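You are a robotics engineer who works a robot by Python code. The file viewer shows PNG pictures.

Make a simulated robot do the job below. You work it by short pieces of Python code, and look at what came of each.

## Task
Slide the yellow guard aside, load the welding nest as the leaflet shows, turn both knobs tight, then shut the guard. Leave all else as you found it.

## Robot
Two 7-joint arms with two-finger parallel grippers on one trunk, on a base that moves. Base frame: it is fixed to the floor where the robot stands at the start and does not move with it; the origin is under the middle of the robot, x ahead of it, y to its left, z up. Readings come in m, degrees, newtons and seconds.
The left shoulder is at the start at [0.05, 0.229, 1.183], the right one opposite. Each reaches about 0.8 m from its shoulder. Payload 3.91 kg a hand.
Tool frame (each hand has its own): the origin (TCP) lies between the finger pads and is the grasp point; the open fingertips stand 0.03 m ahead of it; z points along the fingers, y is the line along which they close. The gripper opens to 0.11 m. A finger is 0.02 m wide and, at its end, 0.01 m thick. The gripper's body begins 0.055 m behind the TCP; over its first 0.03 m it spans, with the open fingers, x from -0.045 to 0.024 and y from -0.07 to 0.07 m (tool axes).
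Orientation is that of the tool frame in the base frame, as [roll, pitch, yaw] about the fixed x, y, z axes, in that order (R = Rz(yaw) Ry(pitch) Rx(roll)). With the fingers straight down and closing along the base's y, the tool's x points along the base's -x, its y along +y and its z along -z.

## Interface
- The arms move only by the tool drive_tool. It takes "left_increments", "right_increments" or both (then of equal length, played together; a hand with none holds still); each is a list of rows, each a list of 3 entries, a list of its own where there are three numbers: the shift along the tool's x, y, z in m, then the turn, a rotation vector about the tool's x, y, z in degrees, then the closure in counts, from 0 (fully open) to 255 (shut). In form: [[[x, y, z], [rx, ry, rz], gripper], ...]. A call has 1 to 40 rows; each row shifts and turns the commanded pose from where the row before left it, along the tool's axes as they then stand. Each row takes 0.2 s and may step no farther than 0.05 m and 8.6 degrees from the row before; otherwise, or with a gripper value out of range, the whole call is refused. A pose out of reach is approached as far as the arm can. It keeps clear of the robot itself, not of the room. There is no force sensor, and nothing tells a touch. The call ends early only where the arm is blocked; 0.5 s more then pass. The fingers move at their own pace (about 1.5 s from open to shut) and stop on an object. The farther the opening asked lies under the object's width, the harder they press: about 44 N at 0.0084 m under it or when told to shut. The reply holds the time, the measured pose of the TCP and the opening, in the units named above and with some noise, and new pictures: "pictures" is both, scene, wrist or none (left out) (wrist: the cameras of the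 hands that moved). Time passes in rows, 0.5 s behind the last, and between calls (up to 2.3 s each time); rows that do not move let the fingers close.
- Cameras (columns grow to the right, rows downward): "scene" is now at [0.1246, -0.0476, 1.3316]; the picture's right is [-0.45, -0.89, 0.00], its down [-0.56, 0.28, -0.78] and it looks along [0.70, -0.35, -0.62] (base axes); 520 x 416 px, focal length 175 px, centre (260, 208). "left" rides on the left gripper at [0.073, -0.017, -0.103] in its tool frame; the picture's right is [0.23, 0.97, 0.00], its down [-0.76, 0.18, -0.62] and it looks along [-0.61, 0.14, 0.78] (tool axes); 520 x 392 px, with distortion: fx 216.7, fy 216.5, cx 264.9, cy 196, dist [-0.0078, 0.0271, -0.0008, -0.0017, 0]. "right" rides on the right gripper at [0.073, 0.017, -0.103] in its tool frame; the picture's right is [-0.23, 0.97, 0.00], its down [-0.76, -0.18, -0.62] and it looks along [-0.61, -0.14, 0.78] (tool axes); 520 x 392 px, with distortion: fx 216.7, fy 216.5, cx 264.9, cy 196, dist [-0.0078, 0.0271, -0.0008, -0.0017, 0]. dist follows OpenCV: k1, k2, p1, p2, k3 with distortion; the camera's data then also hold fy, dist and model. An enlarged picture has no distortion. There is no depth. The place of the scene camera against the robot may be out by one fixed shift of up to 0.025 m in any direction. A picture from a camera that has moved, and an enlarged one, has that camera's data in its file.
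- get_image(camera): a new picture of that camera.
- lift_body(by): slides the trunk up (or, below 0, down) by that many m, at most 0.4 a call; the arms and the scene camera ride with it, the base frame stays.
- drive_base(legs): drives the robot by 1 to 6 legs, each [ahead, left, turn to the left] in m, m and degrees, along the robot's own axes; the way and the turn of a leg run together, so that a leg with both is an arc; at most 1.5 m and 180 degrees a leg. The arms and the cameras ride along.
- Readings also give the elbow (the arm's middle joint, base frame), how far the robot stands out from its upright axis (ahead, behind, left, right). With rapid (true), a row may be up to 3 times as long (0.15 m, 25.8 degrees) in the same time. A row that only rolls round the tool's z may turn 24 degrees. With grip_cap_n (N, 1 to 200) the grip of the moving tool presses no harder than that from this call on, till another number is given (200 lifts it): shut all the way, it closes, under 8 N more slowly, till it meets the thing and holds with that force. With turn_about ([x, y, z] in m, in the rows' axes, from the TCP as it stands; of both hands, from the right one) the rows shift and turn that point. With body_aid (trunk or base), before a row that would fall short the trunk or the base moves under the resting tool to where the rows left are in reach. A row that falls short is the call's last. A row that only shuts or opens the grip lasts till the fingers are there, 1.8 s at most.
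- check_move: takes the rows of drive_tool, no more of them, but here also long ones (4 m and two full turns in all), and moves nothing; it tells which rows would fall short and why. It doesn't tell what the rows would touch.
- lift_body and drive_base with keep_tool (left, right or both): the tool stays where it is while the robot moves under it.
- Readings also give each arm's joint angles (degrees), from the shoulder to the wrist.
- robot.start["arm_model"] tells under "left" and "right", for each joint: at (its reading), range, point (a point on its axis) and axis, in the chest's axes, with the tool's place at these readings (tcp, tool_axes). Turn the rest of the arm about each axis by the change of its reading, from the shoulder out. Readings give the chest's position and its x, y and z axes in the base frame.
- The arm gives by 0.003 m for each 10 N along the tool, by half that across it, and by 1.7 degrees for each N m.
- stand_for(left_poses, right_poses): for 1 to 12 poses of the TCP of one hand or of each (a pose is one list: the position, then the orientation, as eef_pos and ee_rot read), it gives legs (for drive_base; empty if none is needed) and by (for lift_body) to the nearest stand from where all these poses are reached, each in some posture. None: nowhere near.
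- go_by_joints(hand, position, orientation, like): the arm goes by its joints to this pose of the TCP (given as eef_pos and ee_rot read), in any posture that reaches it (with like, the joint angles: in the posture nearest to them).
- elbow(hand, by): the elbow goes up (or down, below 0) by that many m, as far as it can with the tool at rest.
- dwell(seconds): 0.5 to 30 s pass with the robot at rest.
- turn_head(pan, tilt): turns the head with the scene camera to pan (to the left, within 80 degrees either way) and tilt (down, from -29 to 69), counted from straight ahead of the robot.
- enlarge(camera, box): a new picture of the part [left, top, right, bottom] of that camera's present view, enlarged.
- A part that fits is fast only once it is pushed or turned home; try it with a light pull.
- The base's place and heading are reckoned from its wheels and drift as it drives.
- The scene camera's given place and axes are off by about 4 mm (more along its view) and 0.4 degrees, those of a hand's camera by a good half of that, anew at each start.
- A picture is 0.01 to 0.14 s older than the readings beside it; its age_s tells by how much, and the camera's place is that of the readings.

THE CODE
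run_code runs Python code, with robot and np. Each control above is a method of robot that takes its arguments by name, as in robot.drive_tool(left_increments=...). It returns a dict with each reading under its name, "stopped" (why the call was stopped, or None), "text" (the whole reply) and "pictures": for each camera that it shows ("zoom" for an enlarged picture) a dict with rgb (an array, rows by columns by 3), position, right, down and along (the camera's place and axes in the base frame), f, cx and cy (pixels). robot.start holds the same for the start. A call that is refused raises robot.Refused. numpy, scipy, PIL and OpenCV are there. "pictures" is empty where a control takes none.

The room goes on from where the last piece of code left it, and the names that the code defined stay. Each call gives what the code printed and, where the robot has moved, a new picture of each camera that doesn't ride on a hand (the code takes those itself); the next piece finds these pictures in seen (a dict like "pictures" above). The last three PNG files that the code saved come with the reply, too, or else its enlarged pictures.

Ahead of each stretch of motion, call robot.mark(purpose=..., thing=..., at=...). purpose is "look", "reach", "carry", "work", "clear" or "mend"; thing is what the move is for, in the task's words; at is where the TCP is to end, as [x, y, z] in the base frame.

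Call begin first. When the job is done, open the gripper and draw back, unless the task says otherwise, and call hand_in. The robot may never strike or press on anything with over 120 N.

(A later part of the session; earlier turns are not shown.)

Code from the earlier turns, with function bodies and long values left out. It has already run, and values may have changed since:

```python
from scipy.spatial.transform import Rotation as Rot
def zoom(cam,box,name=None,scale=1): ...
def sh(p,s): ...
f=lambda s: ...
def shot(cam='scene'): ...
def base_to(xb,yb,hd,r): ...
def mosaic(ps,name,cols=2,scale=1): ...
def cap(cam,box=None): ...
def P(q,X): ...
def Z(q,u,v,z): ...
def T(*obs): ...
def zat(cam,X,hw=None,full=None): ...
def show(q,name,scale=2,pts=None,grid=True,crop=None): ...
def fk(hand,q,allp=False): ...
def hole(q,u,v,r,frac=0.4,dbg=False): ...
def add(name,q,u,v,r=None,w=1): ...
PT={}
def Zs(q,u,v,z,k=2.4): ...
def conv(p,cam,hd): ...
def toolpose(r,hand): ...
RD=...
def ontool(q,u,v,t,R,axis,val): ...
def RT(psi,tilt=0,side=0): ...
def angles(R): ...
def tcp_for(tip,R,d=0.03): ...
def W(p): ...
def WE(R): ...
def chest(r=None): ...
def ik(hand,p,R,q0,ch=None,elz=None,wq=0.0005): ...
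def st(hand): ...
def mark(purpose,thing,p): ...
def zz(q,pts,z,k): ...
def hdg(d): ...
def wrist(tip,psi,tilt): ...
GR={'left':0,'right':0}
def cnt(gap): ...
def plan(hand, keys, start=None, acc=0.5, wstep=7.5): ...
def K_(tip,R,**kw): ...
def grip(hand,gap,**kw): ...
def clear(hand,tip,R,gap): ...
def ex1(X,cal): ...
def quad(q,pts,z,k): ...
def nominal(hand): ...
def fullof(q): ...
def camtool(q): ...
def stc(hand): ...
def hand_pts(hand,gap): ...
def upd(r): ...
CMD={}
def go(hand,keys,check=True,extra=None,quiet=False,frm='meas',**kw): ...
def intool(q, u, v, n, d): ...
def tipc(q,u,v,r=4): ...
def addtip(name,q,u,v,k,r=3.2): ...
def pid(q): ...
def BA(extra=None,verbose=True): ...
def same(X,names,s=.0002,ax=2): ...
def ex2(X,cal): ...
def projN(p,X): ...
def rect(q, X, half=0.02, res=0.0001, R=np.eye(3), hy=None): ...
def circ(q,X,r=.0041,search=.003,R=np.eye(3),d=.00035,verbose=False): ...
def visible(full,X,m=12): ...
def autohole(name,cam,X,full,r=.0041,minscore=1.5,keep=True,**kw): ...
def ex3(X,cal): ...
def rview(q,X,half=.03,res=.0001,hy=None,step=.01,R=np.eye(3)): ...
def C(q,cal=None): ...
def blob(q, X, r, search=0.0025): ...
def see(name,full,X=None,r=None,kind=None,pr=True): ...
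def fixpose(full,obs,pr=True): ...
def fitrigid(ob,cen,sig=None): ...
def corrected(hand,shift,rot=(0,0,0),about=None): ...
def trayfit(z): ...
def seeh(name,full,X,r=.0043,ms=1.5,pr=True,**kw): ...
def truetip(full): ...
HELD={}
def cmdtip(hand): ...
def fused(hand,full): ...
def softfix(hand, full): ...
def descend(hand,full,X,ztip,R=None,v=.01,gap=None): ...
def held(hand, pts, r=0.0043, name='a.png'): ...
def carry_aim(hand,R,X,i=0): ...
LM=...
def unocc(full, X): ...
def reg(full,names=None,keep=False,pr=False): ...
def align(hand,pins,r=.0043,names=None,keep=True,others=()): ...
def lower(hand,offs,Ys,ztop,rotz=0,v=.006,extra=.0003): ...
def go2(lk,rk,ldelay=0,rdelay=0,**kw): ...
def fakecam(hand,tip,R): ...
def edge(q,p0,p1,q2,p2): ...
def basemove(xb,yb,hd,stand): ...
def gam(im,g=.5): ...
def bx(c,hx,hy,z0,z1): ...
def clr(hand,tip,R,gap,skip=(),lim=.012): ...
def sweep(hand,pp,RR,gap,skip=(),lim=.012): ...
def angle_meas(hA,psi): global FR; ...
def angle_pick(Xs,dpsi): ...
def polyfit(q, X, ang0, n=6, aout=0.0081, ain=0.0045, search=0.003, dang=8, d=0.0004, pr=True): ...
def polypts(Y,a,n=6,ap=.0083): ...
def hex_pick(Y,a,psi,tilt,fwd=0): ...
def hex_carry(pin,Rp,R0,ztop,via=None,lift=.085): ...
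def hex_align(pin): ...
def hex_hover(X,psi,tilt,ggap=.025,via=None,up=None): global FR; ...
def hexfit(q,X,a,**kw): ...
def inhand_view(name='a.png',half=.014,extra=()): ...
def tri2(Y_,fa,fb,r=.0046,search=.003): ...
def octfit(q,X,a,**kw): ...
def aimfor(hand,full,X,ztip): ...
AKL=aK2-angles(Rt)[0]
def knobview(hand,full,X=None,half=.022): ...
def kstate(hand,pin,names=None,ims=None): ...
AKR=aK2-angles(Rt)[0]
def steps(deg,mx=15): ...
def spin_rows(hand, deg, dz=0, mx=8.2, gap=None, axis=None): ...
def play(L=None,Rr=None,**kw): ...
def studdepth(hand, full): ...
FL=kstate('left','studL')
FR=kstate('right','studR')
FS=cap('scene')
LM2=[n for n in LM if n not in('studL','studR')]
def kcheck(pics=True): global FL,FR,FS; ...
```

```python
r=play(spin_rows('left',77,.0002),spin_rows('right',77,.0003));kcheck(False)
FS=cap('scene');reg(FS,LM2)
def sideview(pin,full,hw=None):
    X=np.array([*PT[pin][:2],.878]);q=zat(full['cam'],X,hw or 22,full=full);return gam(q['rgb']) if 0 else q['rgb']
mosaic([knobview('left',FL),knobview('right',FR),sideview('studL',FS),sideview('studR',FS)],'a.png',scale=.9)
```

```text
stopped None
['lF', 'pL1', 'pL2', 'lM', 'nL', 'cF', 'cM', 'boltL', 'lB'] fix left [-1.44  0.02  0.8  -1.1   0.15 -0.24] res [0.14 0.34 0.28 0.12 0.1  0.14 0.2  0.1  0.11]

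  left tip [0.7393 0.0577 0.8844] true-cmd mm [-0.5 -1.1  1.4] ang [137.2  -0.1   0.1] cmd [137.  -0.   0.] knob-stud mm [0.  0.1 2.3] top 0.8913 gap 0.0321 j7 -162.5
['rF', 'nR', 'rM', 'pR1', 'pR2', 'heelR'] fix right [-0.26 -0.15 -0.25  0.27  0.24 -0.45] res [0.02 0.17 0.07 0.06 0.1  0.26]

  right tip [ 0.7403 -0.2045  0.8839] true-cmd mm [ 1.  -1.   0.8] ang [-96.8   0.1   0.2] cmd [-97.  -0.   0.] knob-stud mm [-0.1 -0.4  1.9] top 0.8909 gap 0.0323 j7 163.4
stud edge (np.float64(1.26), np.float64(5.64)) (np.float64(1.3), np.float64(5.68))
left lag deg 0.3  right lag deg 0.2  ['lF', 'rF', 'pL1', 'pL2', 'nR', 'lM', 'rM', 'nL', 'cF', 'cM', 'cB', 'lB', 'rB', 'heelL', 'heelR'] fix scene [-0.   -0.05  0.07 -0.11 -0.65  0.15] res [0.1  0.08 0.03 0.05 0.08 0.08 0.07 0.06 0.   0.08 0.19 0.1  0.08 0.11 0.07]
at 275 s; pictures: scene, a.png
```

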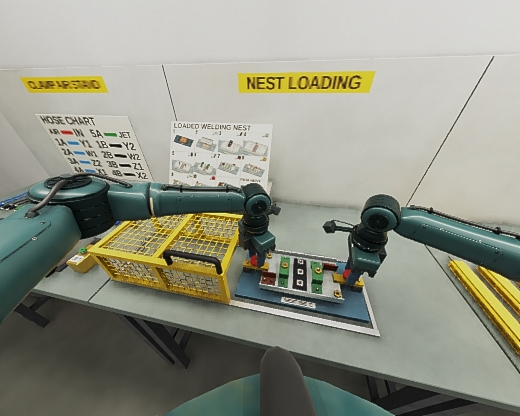

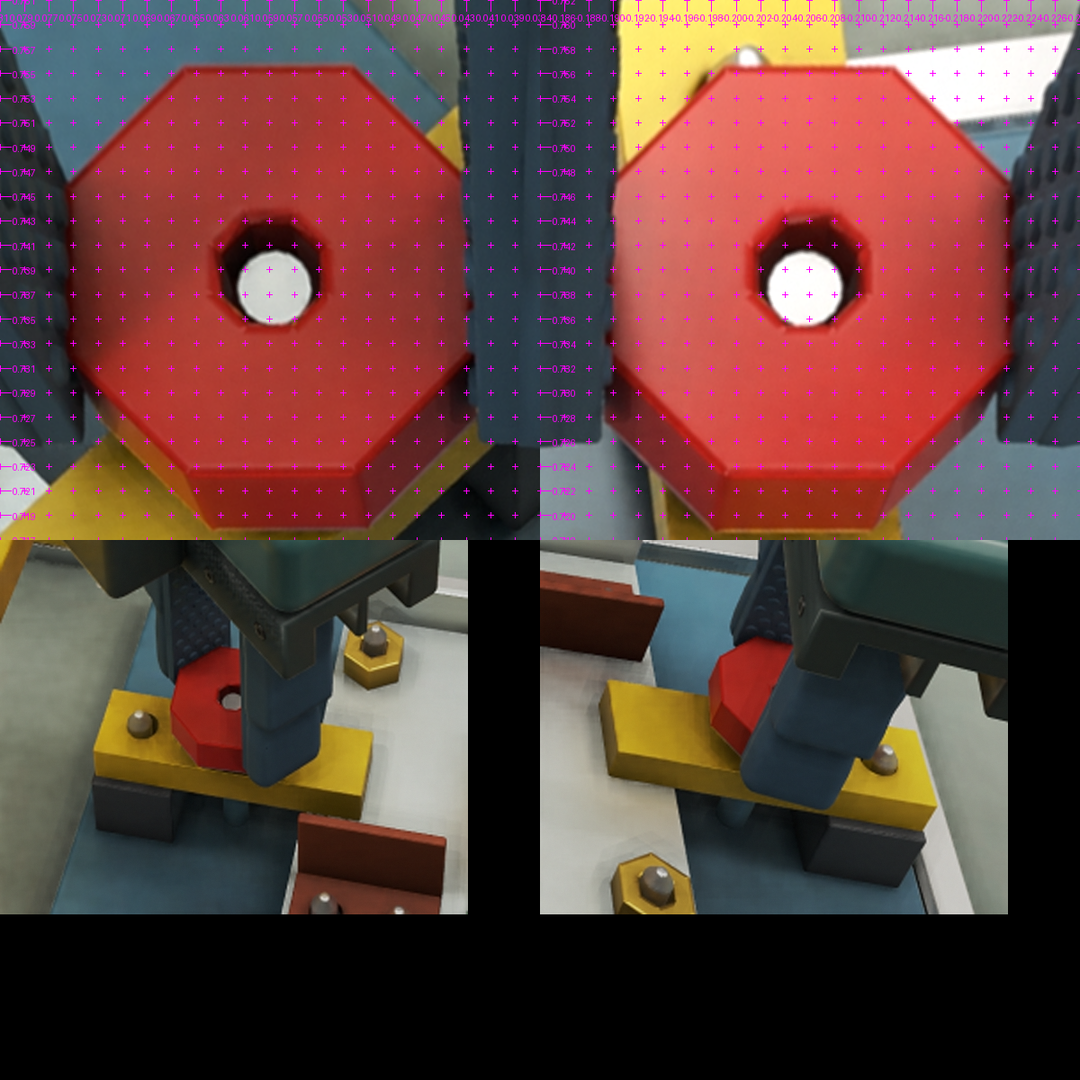

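```python
BIAS={'left':np.array([-.0005,-.0011,.0002]),'right':np.array([.0011,-.0007,0])};PIN={'left':'studL','right':'studR'}
def rewind_rows(hand,deg,ztip,gap=.044,up=.004):
    t,R=CMD[hand];g=int(cnt(gap));rows=[[[0,0,0],[0,0,0],g]]
    tip=np.array([*PT[PIN[hand]][:2],ztip+up])-BIAS[hand];tip[:2]+=0;s=R.T@(tcp_for(tip,R)-t);rows.append([s.tolist(),[0,0,0],g]);t=t+R@s
    for d in steps(-deg,23.5):
        rows.append([[0,0,0],[0,0,float(d)],g]);R=R@Rot.from_euler('z',d,degrees=True).as_matrix()
    rows.append([[0,0,up],[0,0,0],g]);t=t+R[:,2]*up
    return rows,(t,R)
L=rewind_rows('left',315,.8842);Rr=rewind_rows('right',315,.884)
print(len(L[0]),max(abs(x[1][2]) for x in L[0]))
r=play(L,Rr)
if r:
    FL=cap('left');reg(FL,LM2);FR=cap('right');reg(FR,LM2);ims=[]
    for h,f_,ak in(('left',FL,AKL),('right',FR,AKR)):
        tt,Rt=truetip(f_);X=np.array([*PT[PIN[h]][:2],.8911]);print(h,'tip-stud',((tt-X)*1000).round(1),angles(Rt).round(1),RD[h+'_finger_gap'],RD[h+'_joint angles'][6])
        Yk,ak2=octfit(zat(h,X,60,full=f_),X,angles(Rt)[0]+22.5,dang=10);print('   knob flats vs hand',round(ak2-22.5-angles(Rt)[0],1));ims.append(knobview(h,f_,X,half=.026))
    mosaic(ims,'a.png')
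```

```text
19 21.875
stopped None
['lF', 'pL1', 'pL2', 'nL', 'boltL', 'heelL'] fix left [-1.64 -0.43  1.14 -0.24  0.52  0.26] res [0.08 0.05 0.1  0.1  0.11 0.19]
['rF', 'rM', 'cF', 'cM', 'pR1', 'pR2', 'rB'] fix right [ 0.18 -0.78 -1.05 -0.28 -0.66  0.69] res [0.16 0.08 0.05 0.15 0.06 0.03 0.05]
left tip-stud [ 0.9  0.4 -6.7] [92.  -0.1  0.1] 0.0442 152.1
  poly [-0.06  0.11] corner at 115.1 s 5.5
   knob flats vs hand 0.6
right tip-stud [-0.7  0.2 -5.6] [-142.     0.1    0.3] 0.0445 -149.2
  poly [-0.6  -0.68] corner at -119.5 s 5.4
   knob flats vs hand 0.0
at 280 s; pictures: scene, a.png
```

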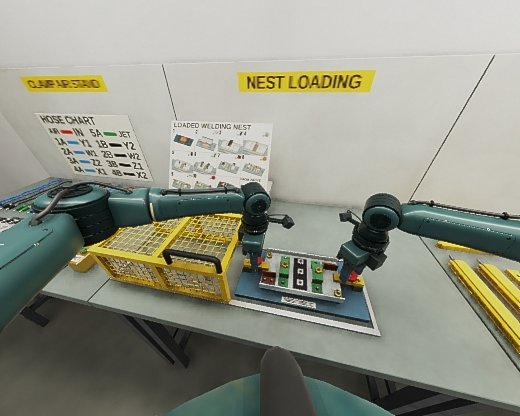

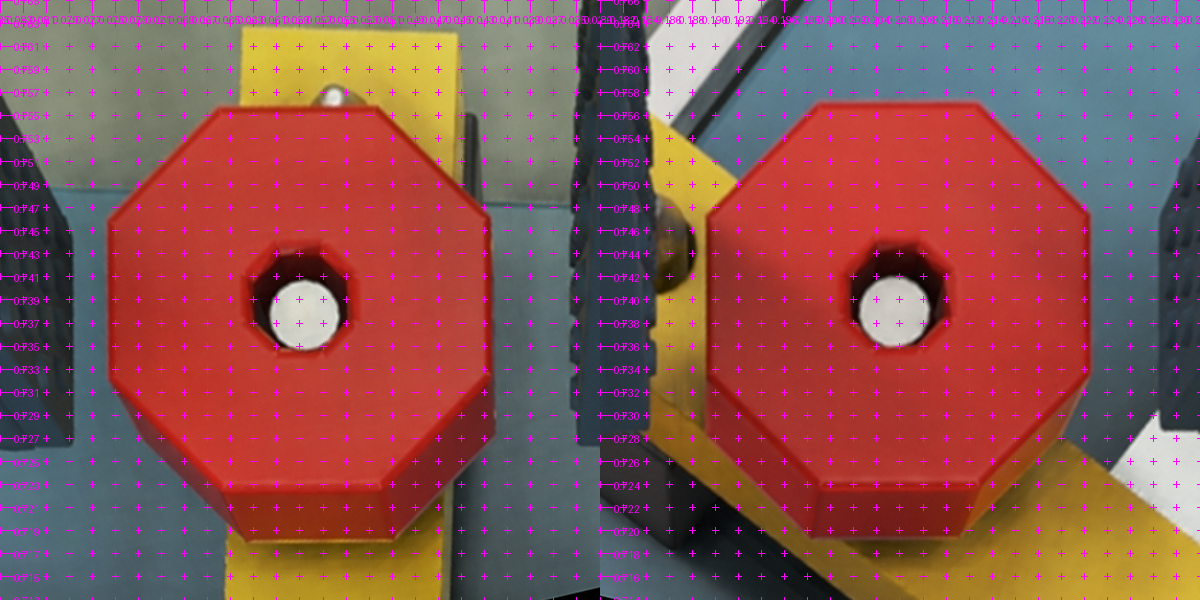

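```python
def close_rows(hand,s):
    t,R=CMD[hand];return [[list(map(float,s)),[0,0,0],GR[hand]],[[0,0,0],[0,0,0],255]],(t+R@np.array(s),R)
r=play(close_rows('left',[.0003,.0011,0]),close_rows('right',[0,.001,0]),grip_cap_n=40)
def reheld(hand,depth=.007):
    full=cap(hand);reg(full,LM2);tt,Rt=truetip(full);X=tt+Rt@np.array([0,-.0004,-depth]);Yk,a_=octfit(zat(hand,X,60,full=full),X,angles(Rt)[0]+22.5,dang=6)
    o=seeh('k',full,Yk,r=.0045,ms=0);HELD[hand]=np.array([Rt.T@(Yk-tt)]);print(hand,'held',HELD[hand]*1000,RD[hand+'_finger_gap'])
reheld('left');reheld('right');kcheck(False);print()
r=play(spin_rows('left',70,.0005),spin_rows('right',70,.0005));kcheck()
```

```text
stopped None
['lF', 'pL1', 'pL2', 'nL', 'boltL', 'heelL'] fix left [-0.5   0.17 -0.33 -0.36  0.26 -0.66] res [0.08 0.03 0.08 0.06 0.04 0.24]
  poly [ 0.02 -0.85] corner at 115.3 s 4.1
  k left [ 0.12 -0.12] s 6.4 r 4.3
left held [[ 0.8498 -0.3939 -6.9982]] 0.0324
['rF', 'rM', 'cF', 'cM', 'pR1', 'pR2', 'rB'] fix right [ 0.79 -1.67 -0.47 -0.36 -0.71  0.53] res [0.13 0.08 0.02 0.16 0.03 0.02 0.05]
  poly [0.84 0.36] corner at -119.1 s 4.1
  k right [0.25 0.12] s 5.9 r 4.3
right held [[ 0.8831 -0.1648 -7.0004]] 0.0323
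['lF', 'pL1', 'pL2', 'nL', 'boltL', 'heelL'] fix left [-0.5   0.17 -0.33 -0.36  0.26 -0.66] res [0.08 0.03 0.08 0.06 0.04 0.24]

  left tip [0.7385 0.0587 0.8855] true-cmd mm [ 0.3 -0.6  1.5] ang [92.  -0.1  0.1] cmd [92. -0.  0.] knob-stud mm [ 0.1 -0.7  3.5] top 0.8925 gap 0.0324 j7 152.2
['rF', 'rM', 'cF', 'cM', 'pR1', 'pR2', 'rB'] fix right [ 0.79 -1.67 -0.47 -0.36 -0.71  0.53] res [0.13 0.08 0.02 0.17 0.03 0.02 0.05]

  right tip [ 0.7398 -0.2063  0.8859] true-cmd mm [ 0.6 -0.7  1.9] ang [-142.1    0.1    0.3] cmd [-142.   -0.    0.] knob-stud mm [ 0.7 -0.1  3.9] top 0.8929 gap 0.0323 j7 -149.5
stud edge (np.float64(1.39), np.float64(5.56)) (np.float64(1.26), np.float64(5.6))
left lag deg 0.2  right lag deg 0.0  
stopped None
['pL1', 'pL2', 'lM', 'nL', 'cB', 'boltL', 'lB'] fix left [-0.68  1.09  0.16 -0.61  0.5   0.84] res [0.06 0.05 0.08 0.08 0.21 0.11 0.11]

  left tip [0.739  0.0589 0.8853] true-cmd mm [-0.4 -0.3  1.8] ang [22.2 -0.1  0.2] cmd [22. -0.  0.] knob-stud mm [-0.5 -0.3  3.3] top 0.8923 gap 0.0324 j7 82.3
['nR', 'cB', 'boltL', 'pR1', 'pR2', 'lB', 'rB', 'heelR'] fix right [-0.29 -0.62 -1.03 -0.64  0.27 -0.61] res [0.11 0.16 0.1  0.14 0.13 0.11 0.16 0.38]

  right tip [ 0.7393 -0.2059  0.8855] true-cmd mm [ 0.3 -1.3  2. ] ang [147.8   0.    0.3] cmd [148.  -0.   0.] knob-stud mm [ 0.4 -0.6  3.5] top 0.8925 gap 0.0323 j7 -80.0
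stud edge (np.float64(1.5), np.float64(5.52)) (np.float64(1.38), np.float64(5.6))
left lag deg 0.2  right lag deg -0.1
at 283 s; pictures: scene, a.png
```

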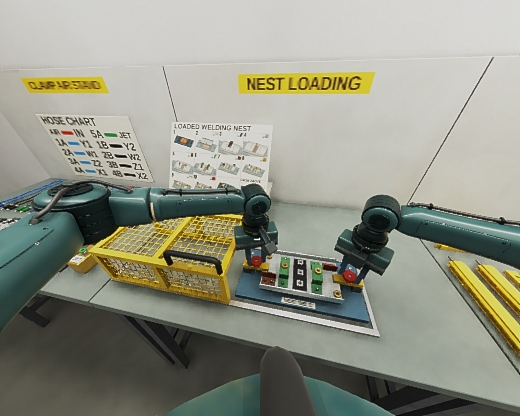

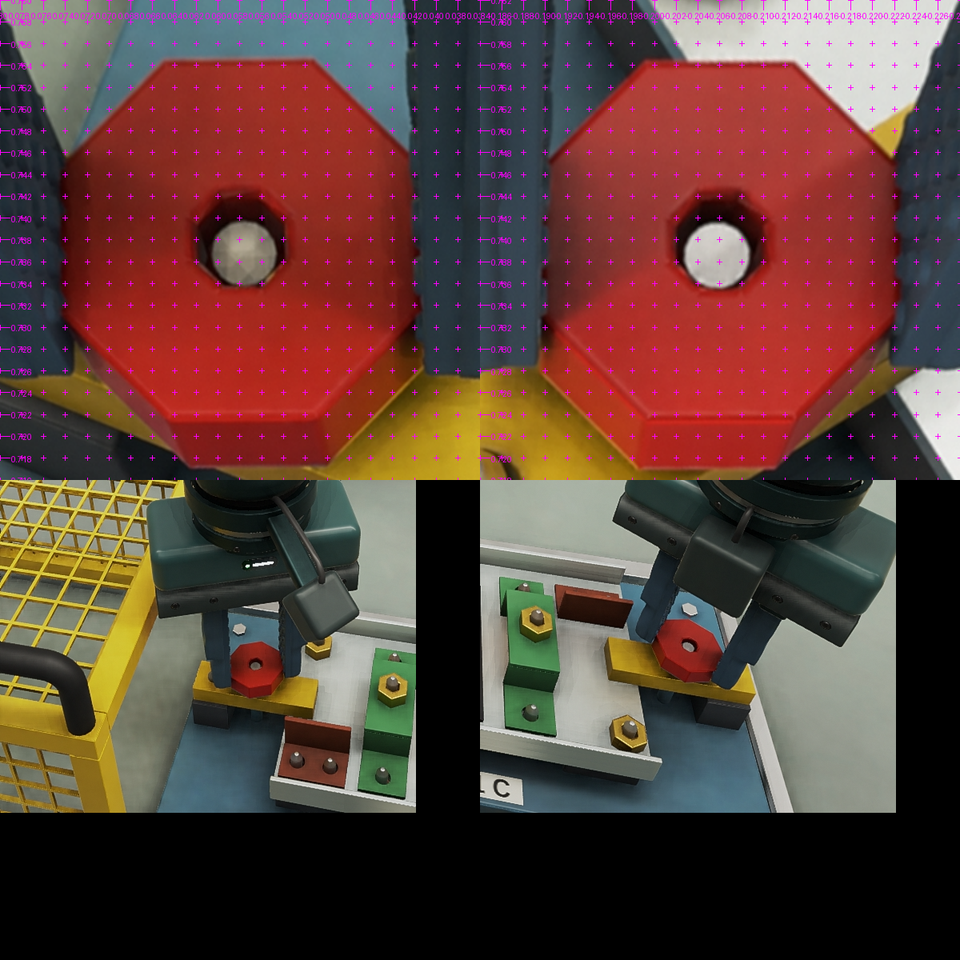

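```python
HELD['left']=np.array([[-.0001,-.0006,-.0054]]);HELD['right']=np.array([[-.0001,.00005,-.0053]])
print('edge ref',studdepth('left',FL),studdepth('right',FR))
r=play(spin_rows('left',80,.0002),spin_rows('right',80,.0002));kcheck()
```

```text
edge ref (np.float64(1.5), np.float64(5.6)) (np.float64(1.38), np.float64(5.64))
stopped None
['lF', 'pL1', 'pL2', 'nL', 'boltL', 'heelL'] fix left [ 0.08 -1.48 -0.41 -0.46  0.61  0.28] res [0.03 0.02 0.03 0.06 0.18 0.19]

  left tip [0.7393 0.0586 0.885 ] true-cmd mm [-0.8 -0.4  1.7] ang [-58.1  -0.3   0.1] cmd [-58.  -0.   0.] knob-stud mm [-0.  -0.4  1.5] top 0.8904 gap 0.0324 j7 2.4
['nR', 'pR1', 'heelR'] fix right [-0.63  0.43 -0.46 -0.12  0.42  0.52] res [0.09 0.07 0.14]

  right tip [ 0.7396 -0.2051  0.8848] true-cmd mm [ 0.7 -0.3  1.5] ang [68.   0.   0.3] cmd [68. -0.  0.] knob-stud mm [-0.1  0.6  1.1] top 0.8901 gap 0.0323 j7 -0.8
stud edge (np.float64(1.7), np.float64(5.68)) (np.float64(1.54), np.float64(5.68))
left lag deg -0.0  right lag deg 0.1
at 286 s; pictures: scene, a.png
```

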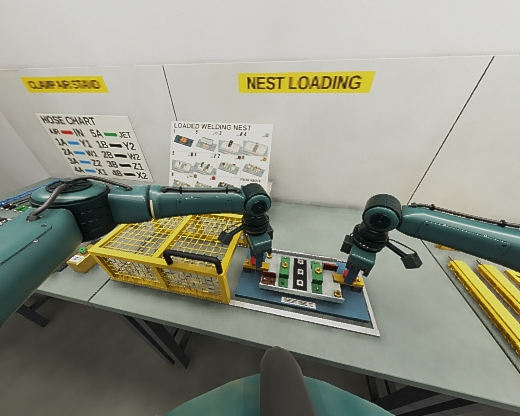

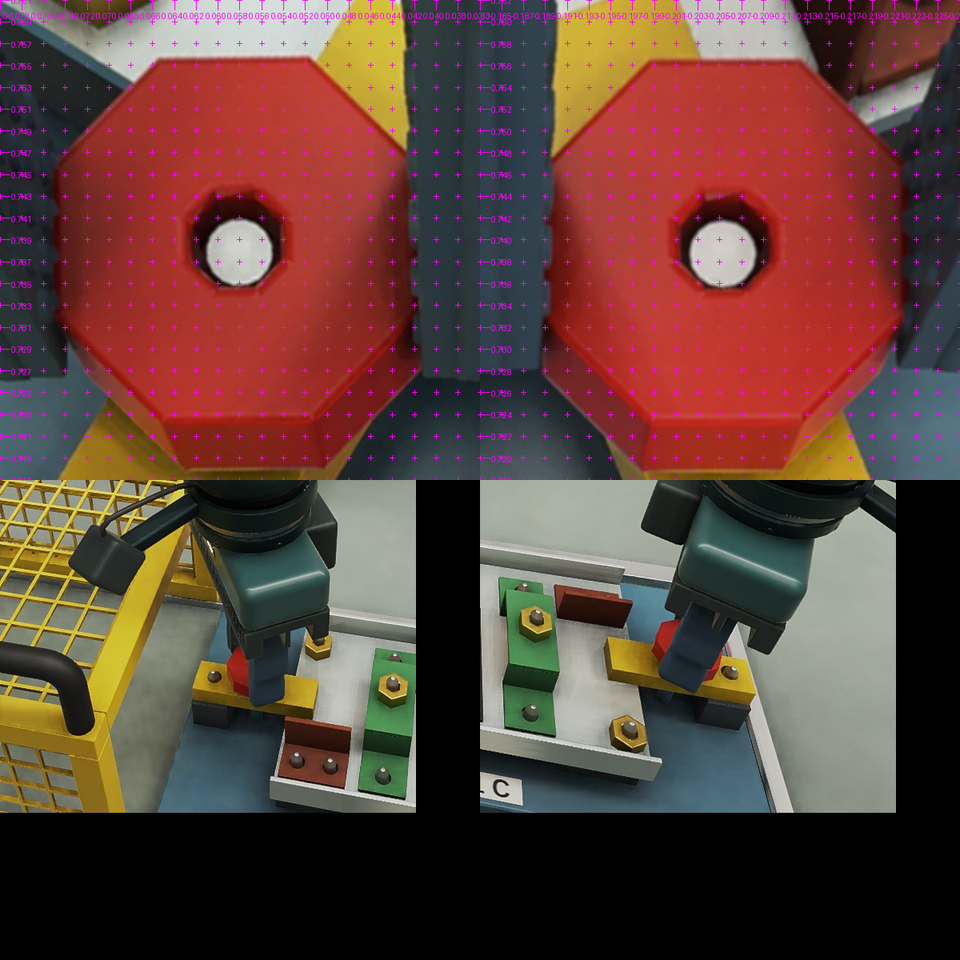

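```python
r=play(spin_rows('left',80,.0002),spin_rows('right',80,.0002));kcheck()
```

```text
stopped None
['pL1', 'pL2', 'nL', 'boltL', 'lB', 'heelL'] fix left [ 0.68 -1.74 -0.44  0.3  -0.39  1.22] res [0.06 0.05 0.17 0.14 0.18 0.31]

  left tip [0.739  0.0582 0.8846] true-cmd mm [-1.1 -0.   1.5] ang [-138.1   -0.1   -0.2] cmd [-138.   -0.    0.] knob-stud mm [-0.3  0.1  1.1] top 0.89 gap 0.0324 j7 -77.7
['rF', 'nR', 'rM', 'cM', 'cB', 'pR2', 'rB'] fix right [ 0.47  0.09 -0.13  1.18  0.01 -0.42] res [0.07 0.11 0.15 0.19 0.19 0.46 0.06]

  right tip [ 0.7402 -0.2054  0.885 ] true-cmd mm [ 1.4 -0.8  1.9] ang [-11.8   0.1   0.2] cmd [-12.  -0.   0.] knob-stud mm [0.6 0.1 1.3] top 0.8903 gap 0.0323 j7 78.9
stud edge (np.float64(1.9), np.float64(5.68)) (np.float64(1.7), np.float64(5.64))
left lag deg 0.0  right lag deg 0.1
at 289 s; pictures: scene, a.png
```

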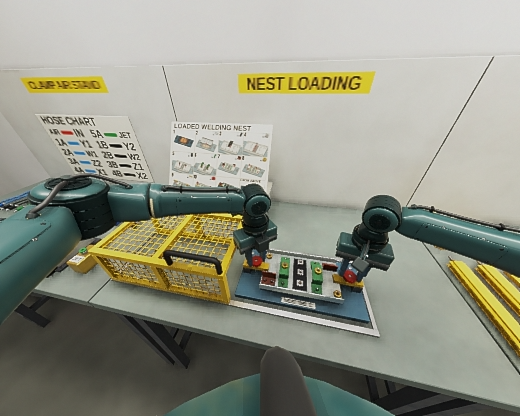

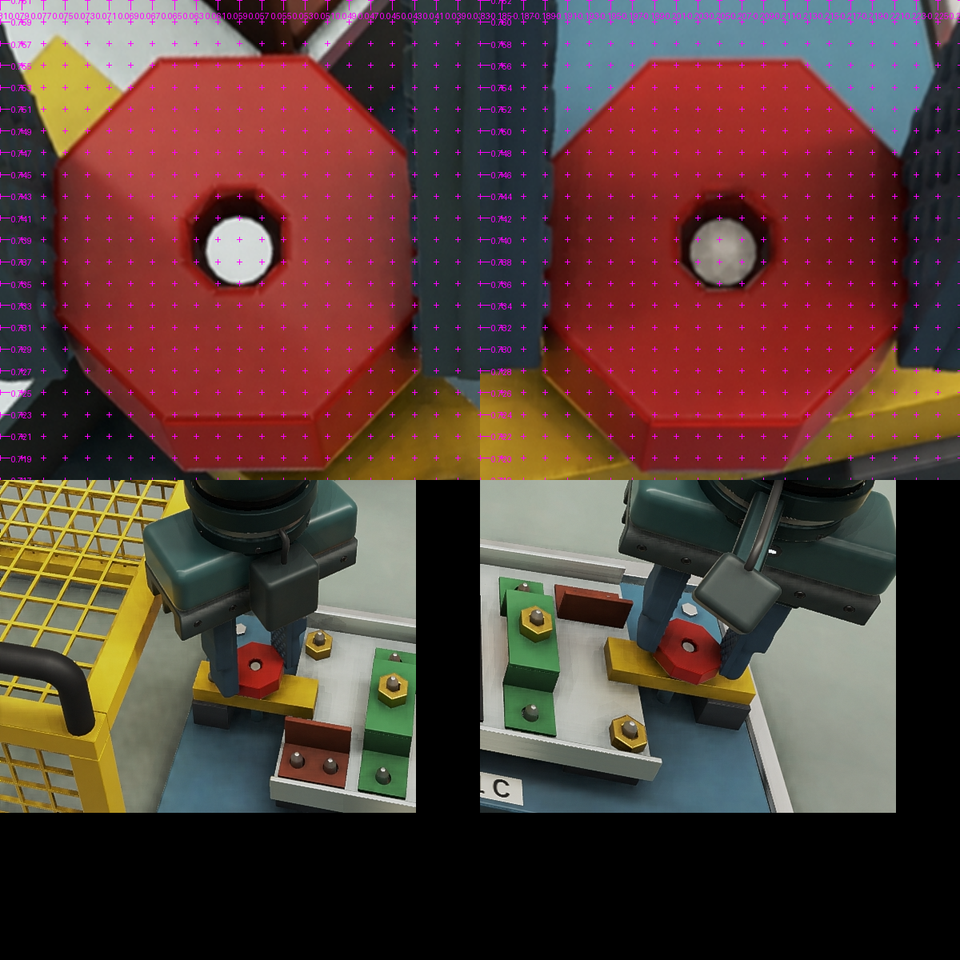

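```python
r=play(spin_rows('left',85,.0002),spin_rows('right',85,.0002));kcheck()
```

```text
stopped None
['lF', 'pL1', 'pL2', 'lM', 'nL', 'cF', 'cM', 'boltL'] fix left [-1.03 -1.33  0.29 -1.05 -0.28  1.98] res [0.06 0.31 0.28 0.14 0.19 0.1  0.17 0.22]

  left tip [0.7387 0.0584 0.8843] true-cmd mm [-0.6  0.3  1.4] ang [137.6  -0.   -0.2] cmd [137.  -0.   0.] knob-stud mm [0.2 0.4 0.8] top 0.8897 gap 0.0324 j7 -161.9
['rF', 'nR', 'pR1', 'pR2', 'heelR'] fix right [ 1.23  0.55 -0.98  0.49 -0.35  2.54] res [0.13 0.21 0.19 0.17 0.06]

  right tip [ 0.7401 -0.2061  0.8846] true-cmd mm [ 1.2 -1.6  1.7] ang [-96.7   0.1   0.2] cmd [-97.  -0.   0.] knob-stud mm [ 0.3 -0.7  0.9] top 0.8899 gap 0.0323 j7 162.9
stud edge (np.float64(2.06), np.float64(5.72)) (np.float64(1.9), np.float64(5.72))
left lag deg 0.5  right lag deg 0.2
at 292 s; pictures: scene, a.png
```

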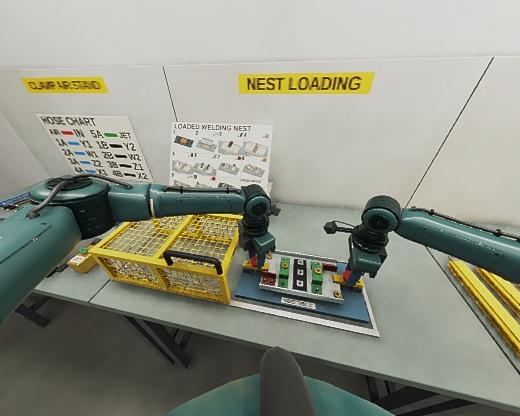

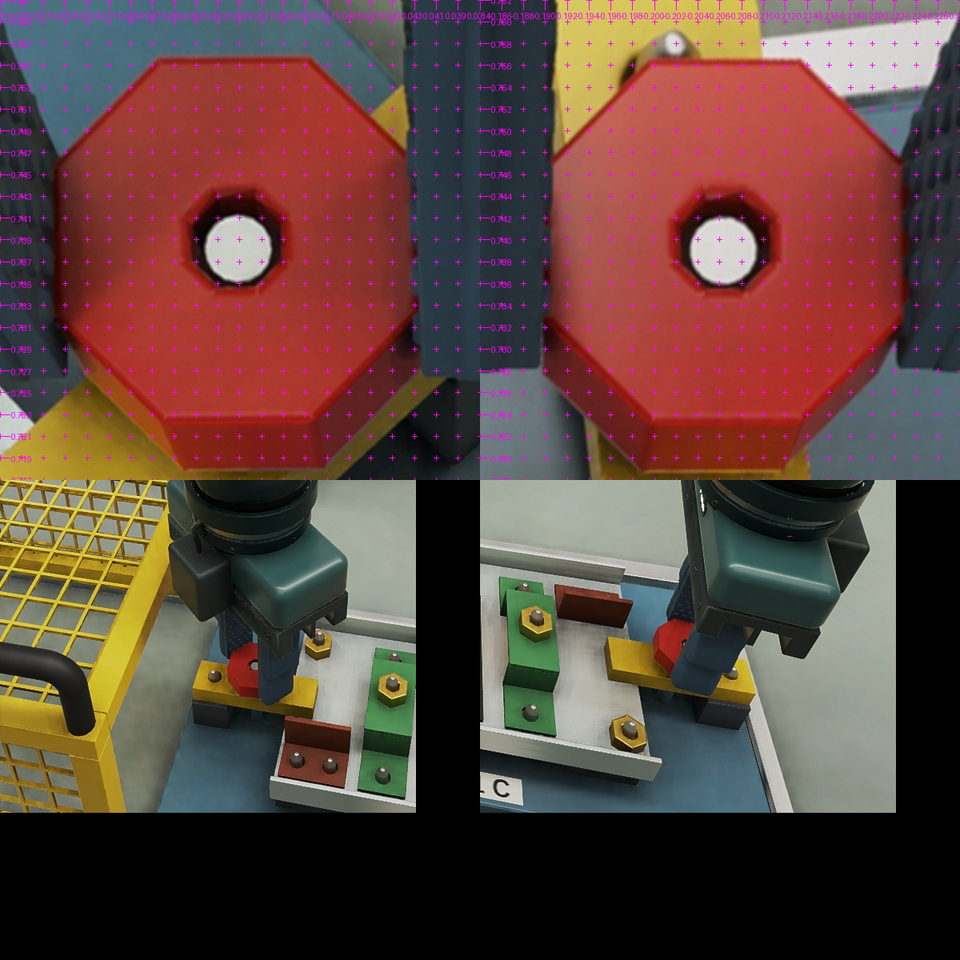

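```python
BIAS={'left':np.array([-.0003,-.0004,.0012]),'right':np.array([.0009,-.0009,.0014])}
L=rewind_rows('left',315,.8828);Rr=rewind_rows('right',315,.882)
r=play(L,Rr)
def opencheck(ztop):
    global FL,FR
    FL=cap('left');reg(FL,LM2);FR=cap('right');reg(FR,LM2);ims=[];out={}
    for h,f_ in(('left',FL),('right',FR)):
        tt,Rt=truetip(f_);X=np.array([*PT[PIN[h]][:2],ztop]);print(h,'tip-stud',((tt-X)*1000).round(1),angles(Rt).round(1),RD[h+'_finger_gap'],RD[h+'_joint angles'][6])
        Yk,ak2=octfit(zat(h,X,60,full=f_),X,angles(Rt)[0]+22.5,dang=10);out[h]=Rt.T@(Yk-tt);print('   knob flats vs hand',round(ak2-22.5-angles(Rt)[0],1),'knob in tool',(out[h]*1000).round(2));ims.append(knobview(h,f_,X,half=.026))
    mosaic(ims,'a.png');return out
if r: oc=opencheck(.8897)
```

```text
stopped None
['lF', 'pL1', 'pL2', 'nL', 'boltL', 'heelL'] fix left [-0.76 -0.39 -0.33 -0.45  0.34 -0.  ] res [0.03 0.01 0.05 0.05 0.01 0.1 ]
['rF', 'rM', 'cF', 'cM', 'pR1', 'pR2', 'rB'] fix right [-0.27 -1.19  0.71 -0.01  0.32 -0.75] res [0.08 0.09 0.1  0.18 0.1  0.05 0.14]
left tip-stud [ 0.4 -0.5 -6.6] [92.4 -0.   0. ] 0.0442 152.6
  poly [-0.1   0.42] corner at 115.5 s 5.5
   knob flats vs hand 0.6 knob in tool [-0.95  0.47 -6.57]
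right tip-stud [-0.3  0.5 -6.6] [-141.5    0.1    0.3] 0.0441 -149.8
  poly [-0.61 -0.73] corner at -119.5 s 5.4
   knob flats vs hand -0.5 knob in tool [-1.04  0.84 -6.6 ]
at 296 s; pictures: scene, a.png
```

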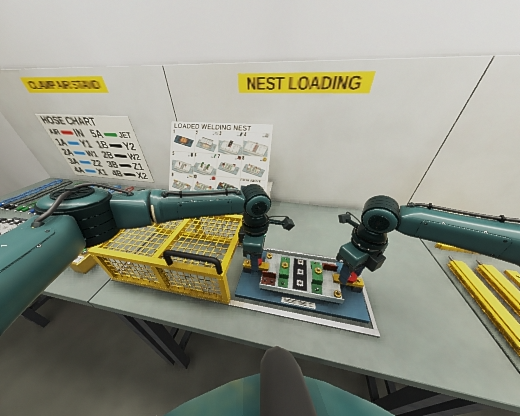

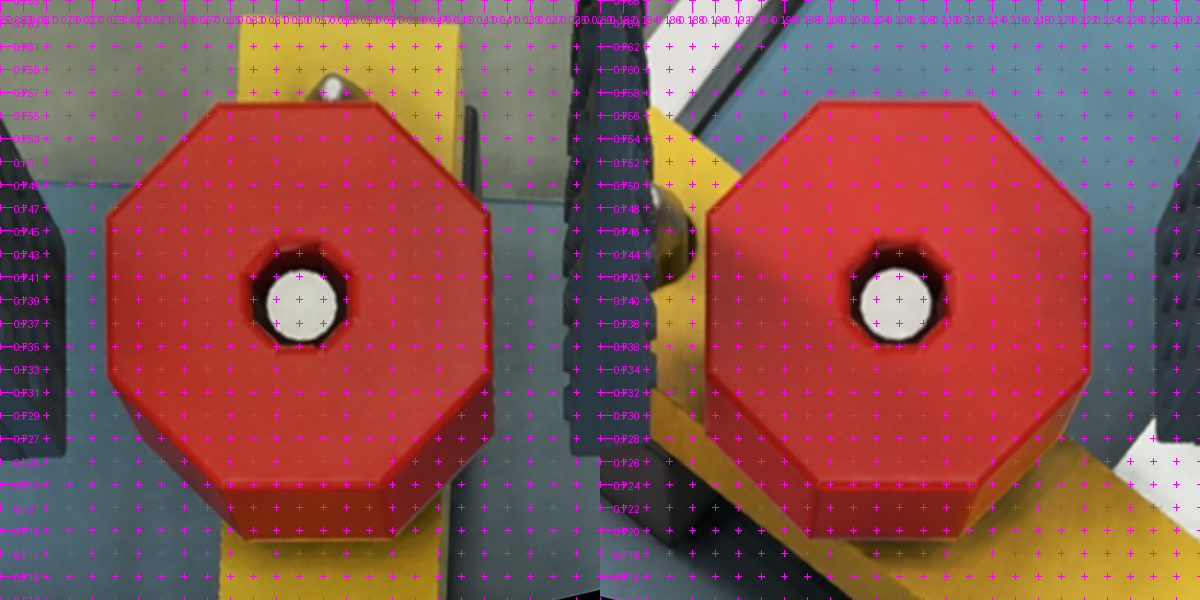

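```python
r=play(close_rows('left',[-.0006,.0008,0]),close_rows('right',[-.0005,.0011,.0005]),grip_cap_n=44)
def reheld(hand,ztop):
    full=cap(hand);reg(full,LM2);tt,Rt=truetip(full);X=np.array([*PT[PIN[hand]][:2],ztop]);Yk,a_=octfit(zat(hand,X,60,full=full),X,angles(Rt)[0]+22.5,dang=6)
    HELD[hand]=np.array([Rt.T@(Yk-tt)]);print(hand,'held',HELD[hand]*1000,RD[hand+'_finger_gap'],'flats',round(a_-22.5-angles(Rt)[0],1))
reheld('left',.8897);reheld('right',.8897)
r=play(spin_rows('left',50,.0003),spin_rows('right',50,.0003));kcheck()
```

```text
stopped None
['lF', 'pL1', 'pL2', 'nL', 'boltL', 'heelL'] fix left [-0.77 -0.64 -0.26 -0.85  0.44 -1.27] res [0.11 0.02 0.08 0.05 0.1  0.13]
  poly [-0.14  0.43] corner at 115.6 s 4.2
left held [[-0.4829 -0.1658 -6.4468]] 0.0322 flats 0.7
['rF', 'rM', 'cF', 'cM', 'pR1', 'pR2', 'rB'] fix right [ 0.62 -0.86  0.69  0.2  -0.14  0.08] res [0.1  0.07 0.07 0.19 0.01 0.04 0.09]
  poly [-0.71 -0.79] corner at -119.7 s 4.5
right held [[-0.4388 -0.3892 -7.7364]] 0.0324 flats -0.5
stopped None
['pL1', 'pL2', 'lM', 'nL', 'lB'] fix left [ 0.77  0.24 -0.08 -0.09 -0.41  0.74] res [0.05 0.07 0.05 0.08 0.18]

  left tip [0.7387 0.0588 0.8831] true-cmd mm [ 0.7 -1.   1.8] ang [42.2  0.  -0.1] cmd [42. -0.  0.] knob-stud mm [0.3 0.5 0.6] top 0.8896 gap 0.0322 j7 102.8
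['nR', 'lM', 'rM', 'cM', 'cB', 'pR1', 'pR2', 'lB', 'rB'] fix right [ 1.06 -1.3   0.01  0.62 -0.29 -0.41] res [0.05 0.12 0.21 0.15 0.07 0.06 0.06 0.05 0.06]

  right tip [ 0.7393 -0.2062  0.8819] true-cmd mm [0.4 0.1 2.1] ang [168.1   0.1   0.2] cmd [168.  -0.   0.] knob-stud mm [-0.8 -0.2  0.6] top 0.8896 gap 0.0324 j7 -100.2
stud edge (np.float64(2.06), np.float64(5.72)) (np.float64(1.66), np.float64(5.68))
left lag deg 0.3  right lag deg 0.1
at 299 s; pictures: scene, a.png
```

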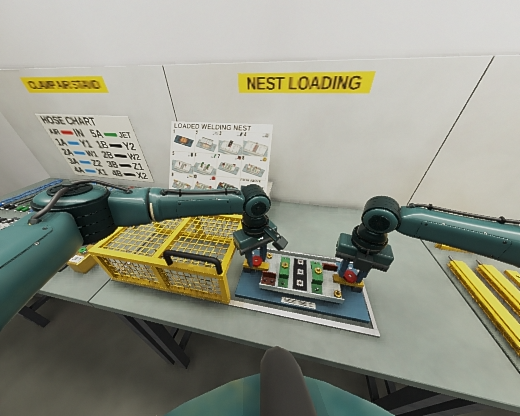

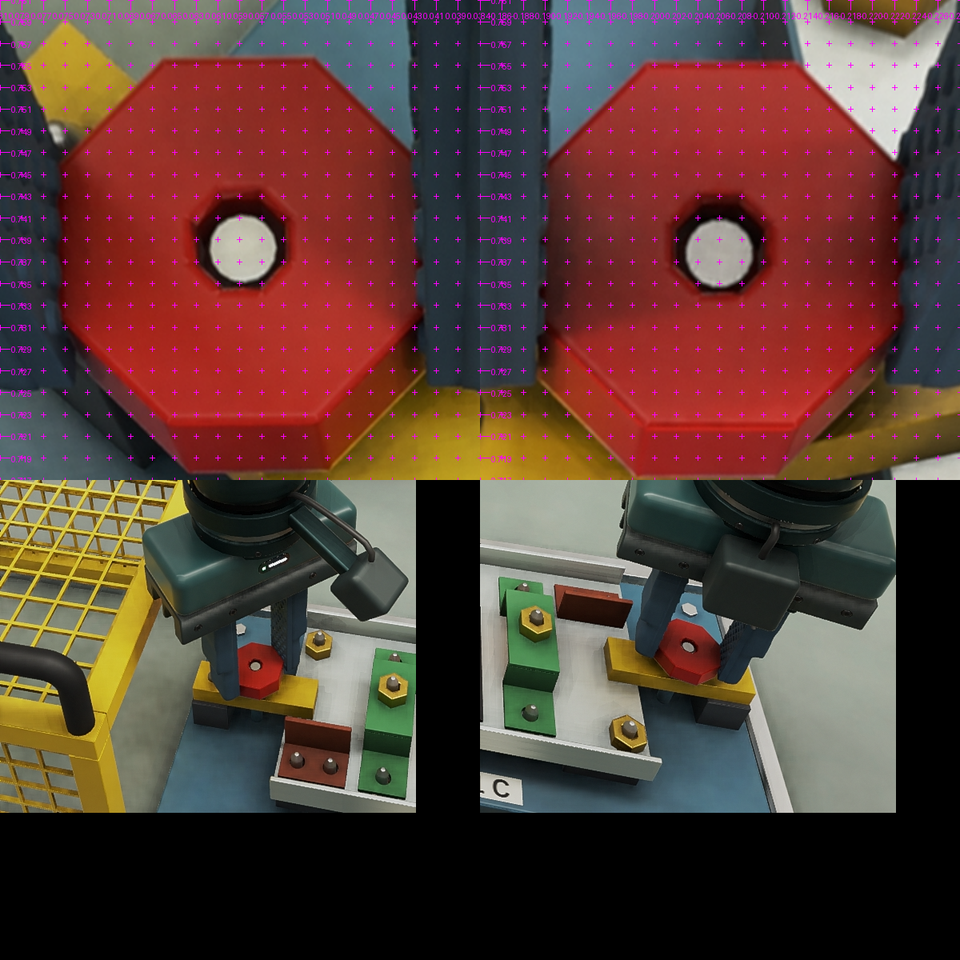

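```python
r=play(spin_rows('left',45,.0001),spin_rows('right',45,.0001));kcheck()
```

```text
stopped None
['lF', 'pL1', 'pL2', 'lM', 'cF', 'cM', 'cB', 'boltL', 'lB', 'rB'] fix left [ 0.   -0.39 -1.1  -0.95  0.84 -0.64] res [0.01 0.09 0.03 0.14 0.06 0.13 0.17 0.18 0.09 0.14]

  left tip [0.7387 0.0588 0.8831] true-cmd mm [ 0.7 -1.3  1.9] ang [-2.8  0.1 -0.1] cmd [-3. -0.  0.] knob-stud mm [0.3 0.2 0.5] top 0.8895 gap 0.0322 j7 57.8
['pR1', 'pR2', 'rB', 'heelR'] fix right [ 0.7  -0.46 -0.43 -0.28 -0.3   0.11] res [0.09 0.04 0.1  0.06]

  right tip [ 0.739  -0.2052  0.8812] true-cmd mm [0.5 1.2 1.5] ang [123.1   0.1   0.3] cmd [123.  -0.   0.] knob-stud mm [-0.6  0.9 -0. ] top 0.889 gap 0.0324 j7 -55.5
stud edge (np.float64(2.14), np.float64(5.68)) (np.float64(1.78), np.float64(5.76))
left lag deg 0.4  right lag deg 0.3
at 301 s; pictures: scene, a.png
```

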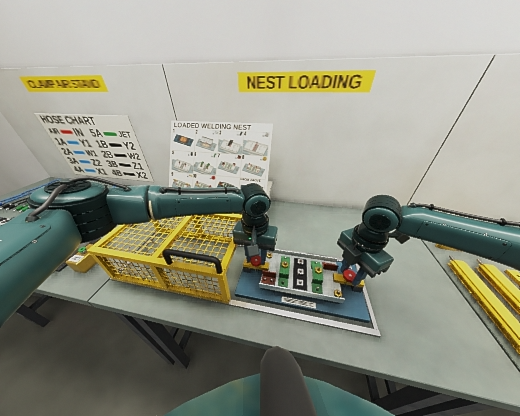

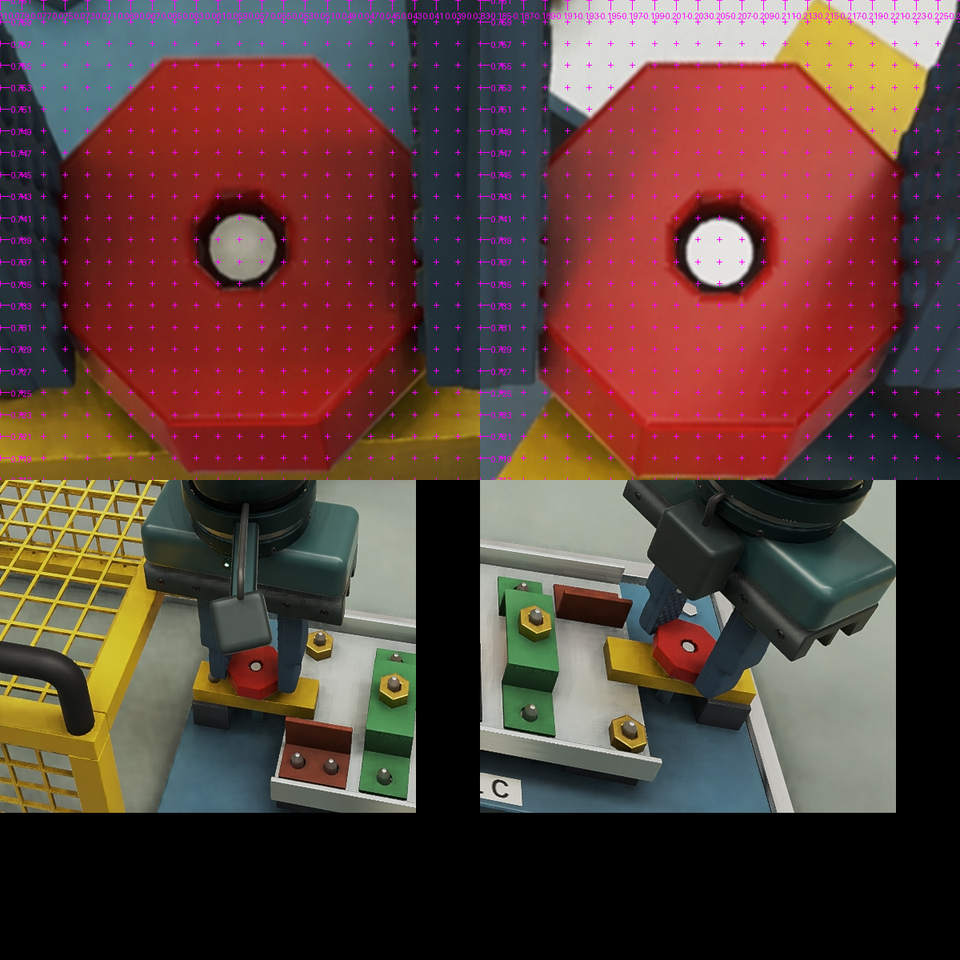

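```python
r=play(spin_rows('left',55,.0001),spin_rows('right',55,.0001));kcheck()
```

```text
stopped None
['lF', 'pL1', 'pL2', 'nL', 'boltL', 'heelL'] fix left [ 1.01 -1.88  1.09 -0.87 -0.37 -0.62] res [0.05 0.06 0.06 0.1  0.11 0.21]

  left tip [0.7391 0.0587 0.8827] true-cmd mm [ 0.8 -1.8  1.6] ang [-57.7  -0.   -0.1] cmd [-58.  -0.   0.] knob-stud mm [ 0.4 -0.3  0.2] top 0.8891 gap 0.0322 j7 2.8
['nR', 'heelR'] fix right [ 1.06 -1.18 -0.17 -0.62 -0.5  -0.04] res [0.07 0.08]

  right tip [ 0.7397 -0.2047  0.881 ] true-cmd mm [1.6 1.3 1.4] ang [67.9  0.1  0.1] cmd [68. -0.  0.] knob-stud mm [ 0.4  1.1 -0.3] top 0.8887 gap 0.0324 j7 -0.6
stud edge (np.float64(2.26), np.float64(5.76)) (np.float64(1.86), np.float64(5.68))
left lag deg 0.4  right lag deg -0.1
at 303 s; pictures: scene, a.png
```

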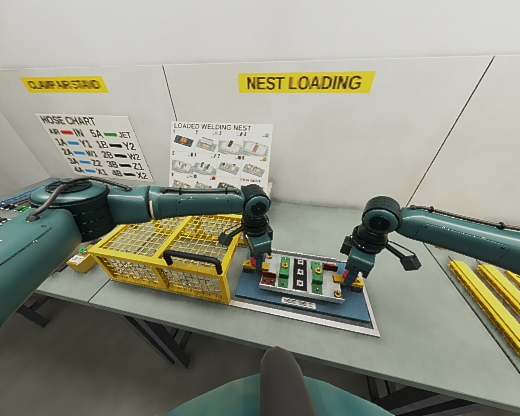

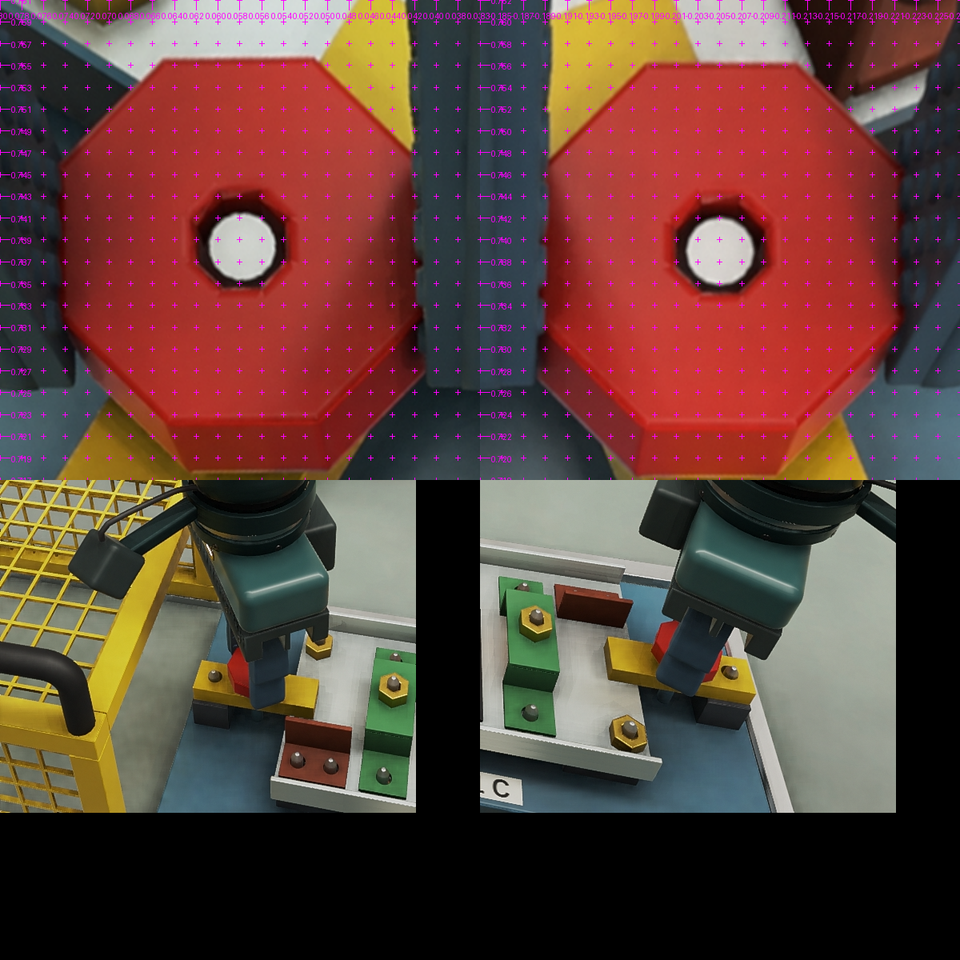

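```python
r=play(spin_rows('left',60,.0002),spin_rows('right',60,.0002));kcheck()
```

```text
stopped None
['nL'] fix left [-0.13 -0.24  0.16 -0.18  0.05 -0.07] res [0.02]

  left tip [0.739  0.059  0.8834] true-cmd mm [ 0.2 -1.3  2.5] ang [-117.7   -0.    -0.1] cmd [-118.   -0.    0.] knob-stud mm [-0.2  0.2  0.9] top 0.8898 gap 0.0322 j7 -57.3
['rF', 'nR', 'rM', 'cF', 'cM', 'lB', 'rB'] fix right [ 0.13 -0.21 -0.15  0.35 -0.08  0.94] res [0.08 0.11 0.17 0.04 0.1  0.1  0.05]

  right tip [ 0.7402 -0.2054  0.8814] true-cmd mm [2.1 0.1 2. ] ang [8.2 0.2 0.2] cmd [ 8. -0.  0.] knob-stud mm [ 0.9 -0.2  0.1] top 0.8892 gap 0.0324 j7 58.8
stud edge (np.float64(2.42), np.float64(5.8)) (np.float64(1.98), np.float64(5.72))
left lag deg 0.4  right lag deg 0.2
at 305 s; pictures: scene, a.png
```

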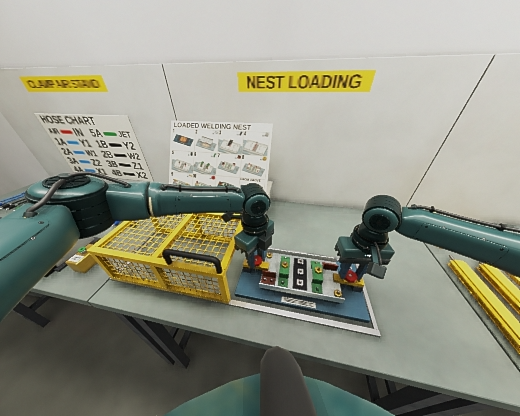

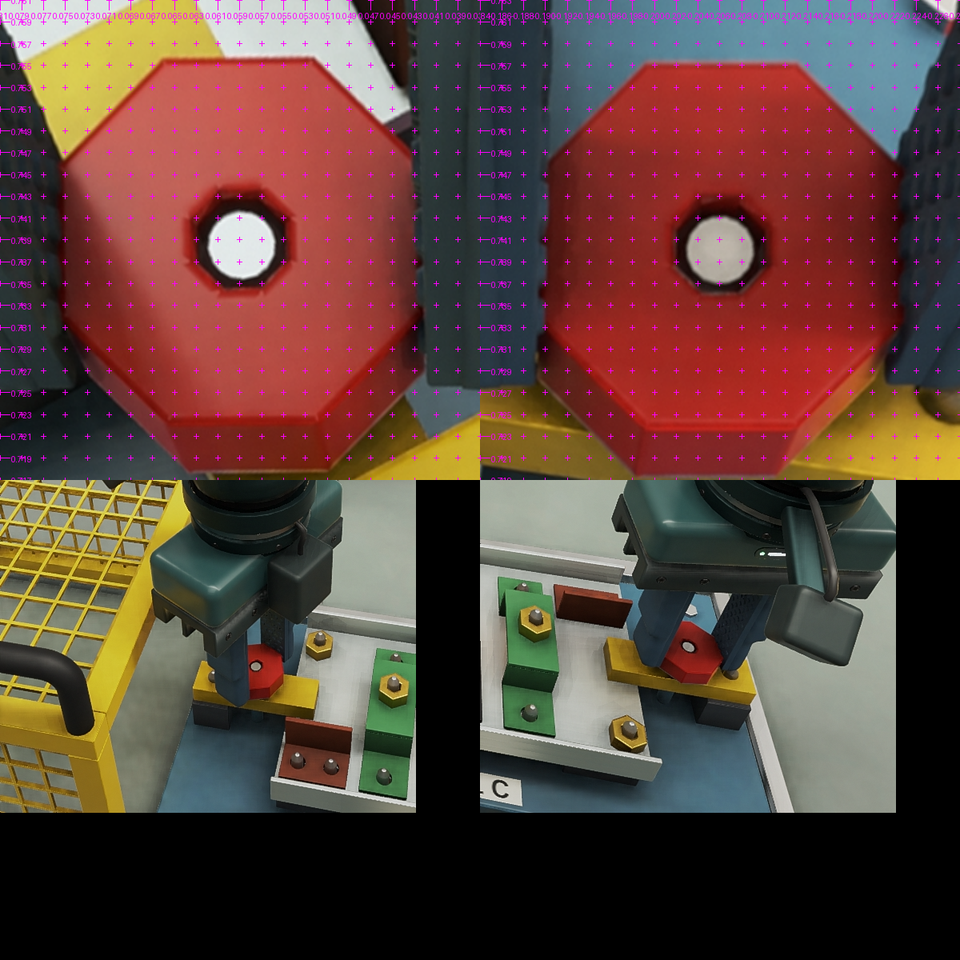

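```python
r=play(spin_rows('left',55,.0001),spin_rows('right',55,.0001));kcheck()
```

```text
stopped None
['rF', 'lM', 'rM', 'nL', 'cF', 'cM', 'cB', 'boltL', 'lB', 'rB'] fix left [-0.47 -1.21 -0.14  0.06 -0.04 -0.05] res [0.13 0.1  0.1  0.15 0.07 0.11 0.11 0.02 0.05 0.14]

  left tip [0.739  0.0582 0.8822] true-cmd mm [-0.  -1.6  1.4] ang [-172.7   -0.    -0. ] cmd [-173.   -0.    0.] knob-stud mm [-0.4 -0.2 -0.3] top 0.8887 gap 0.0322 j7 -112.3
['nR', 'rM', 'pR1', 'pR2', 'rB'] fix right [-0.18  0.1   1.33  0.12 -0.17  0.97] res [0.22 0.08 0.08 0.1  0.11]

  right tip [ 0.7406 -0.2058  0.8806] true-cmd mm [ 2.  -0.6  1.3] ang [-47.    0.3   0.2] cmd [-47.  -0.   0.] knob-stud mm [ 0.8 -0.9 -0.6] top 0.8884 gap 0.0324 j7 113.7
stud edge (np.float64(2.5), np.float64(5.72)) (np.float64(2.14), np.float64(5.76))
left lag deg 0.4  right lag deg -0.1
at 308 s; pictures: scene, a.png
```

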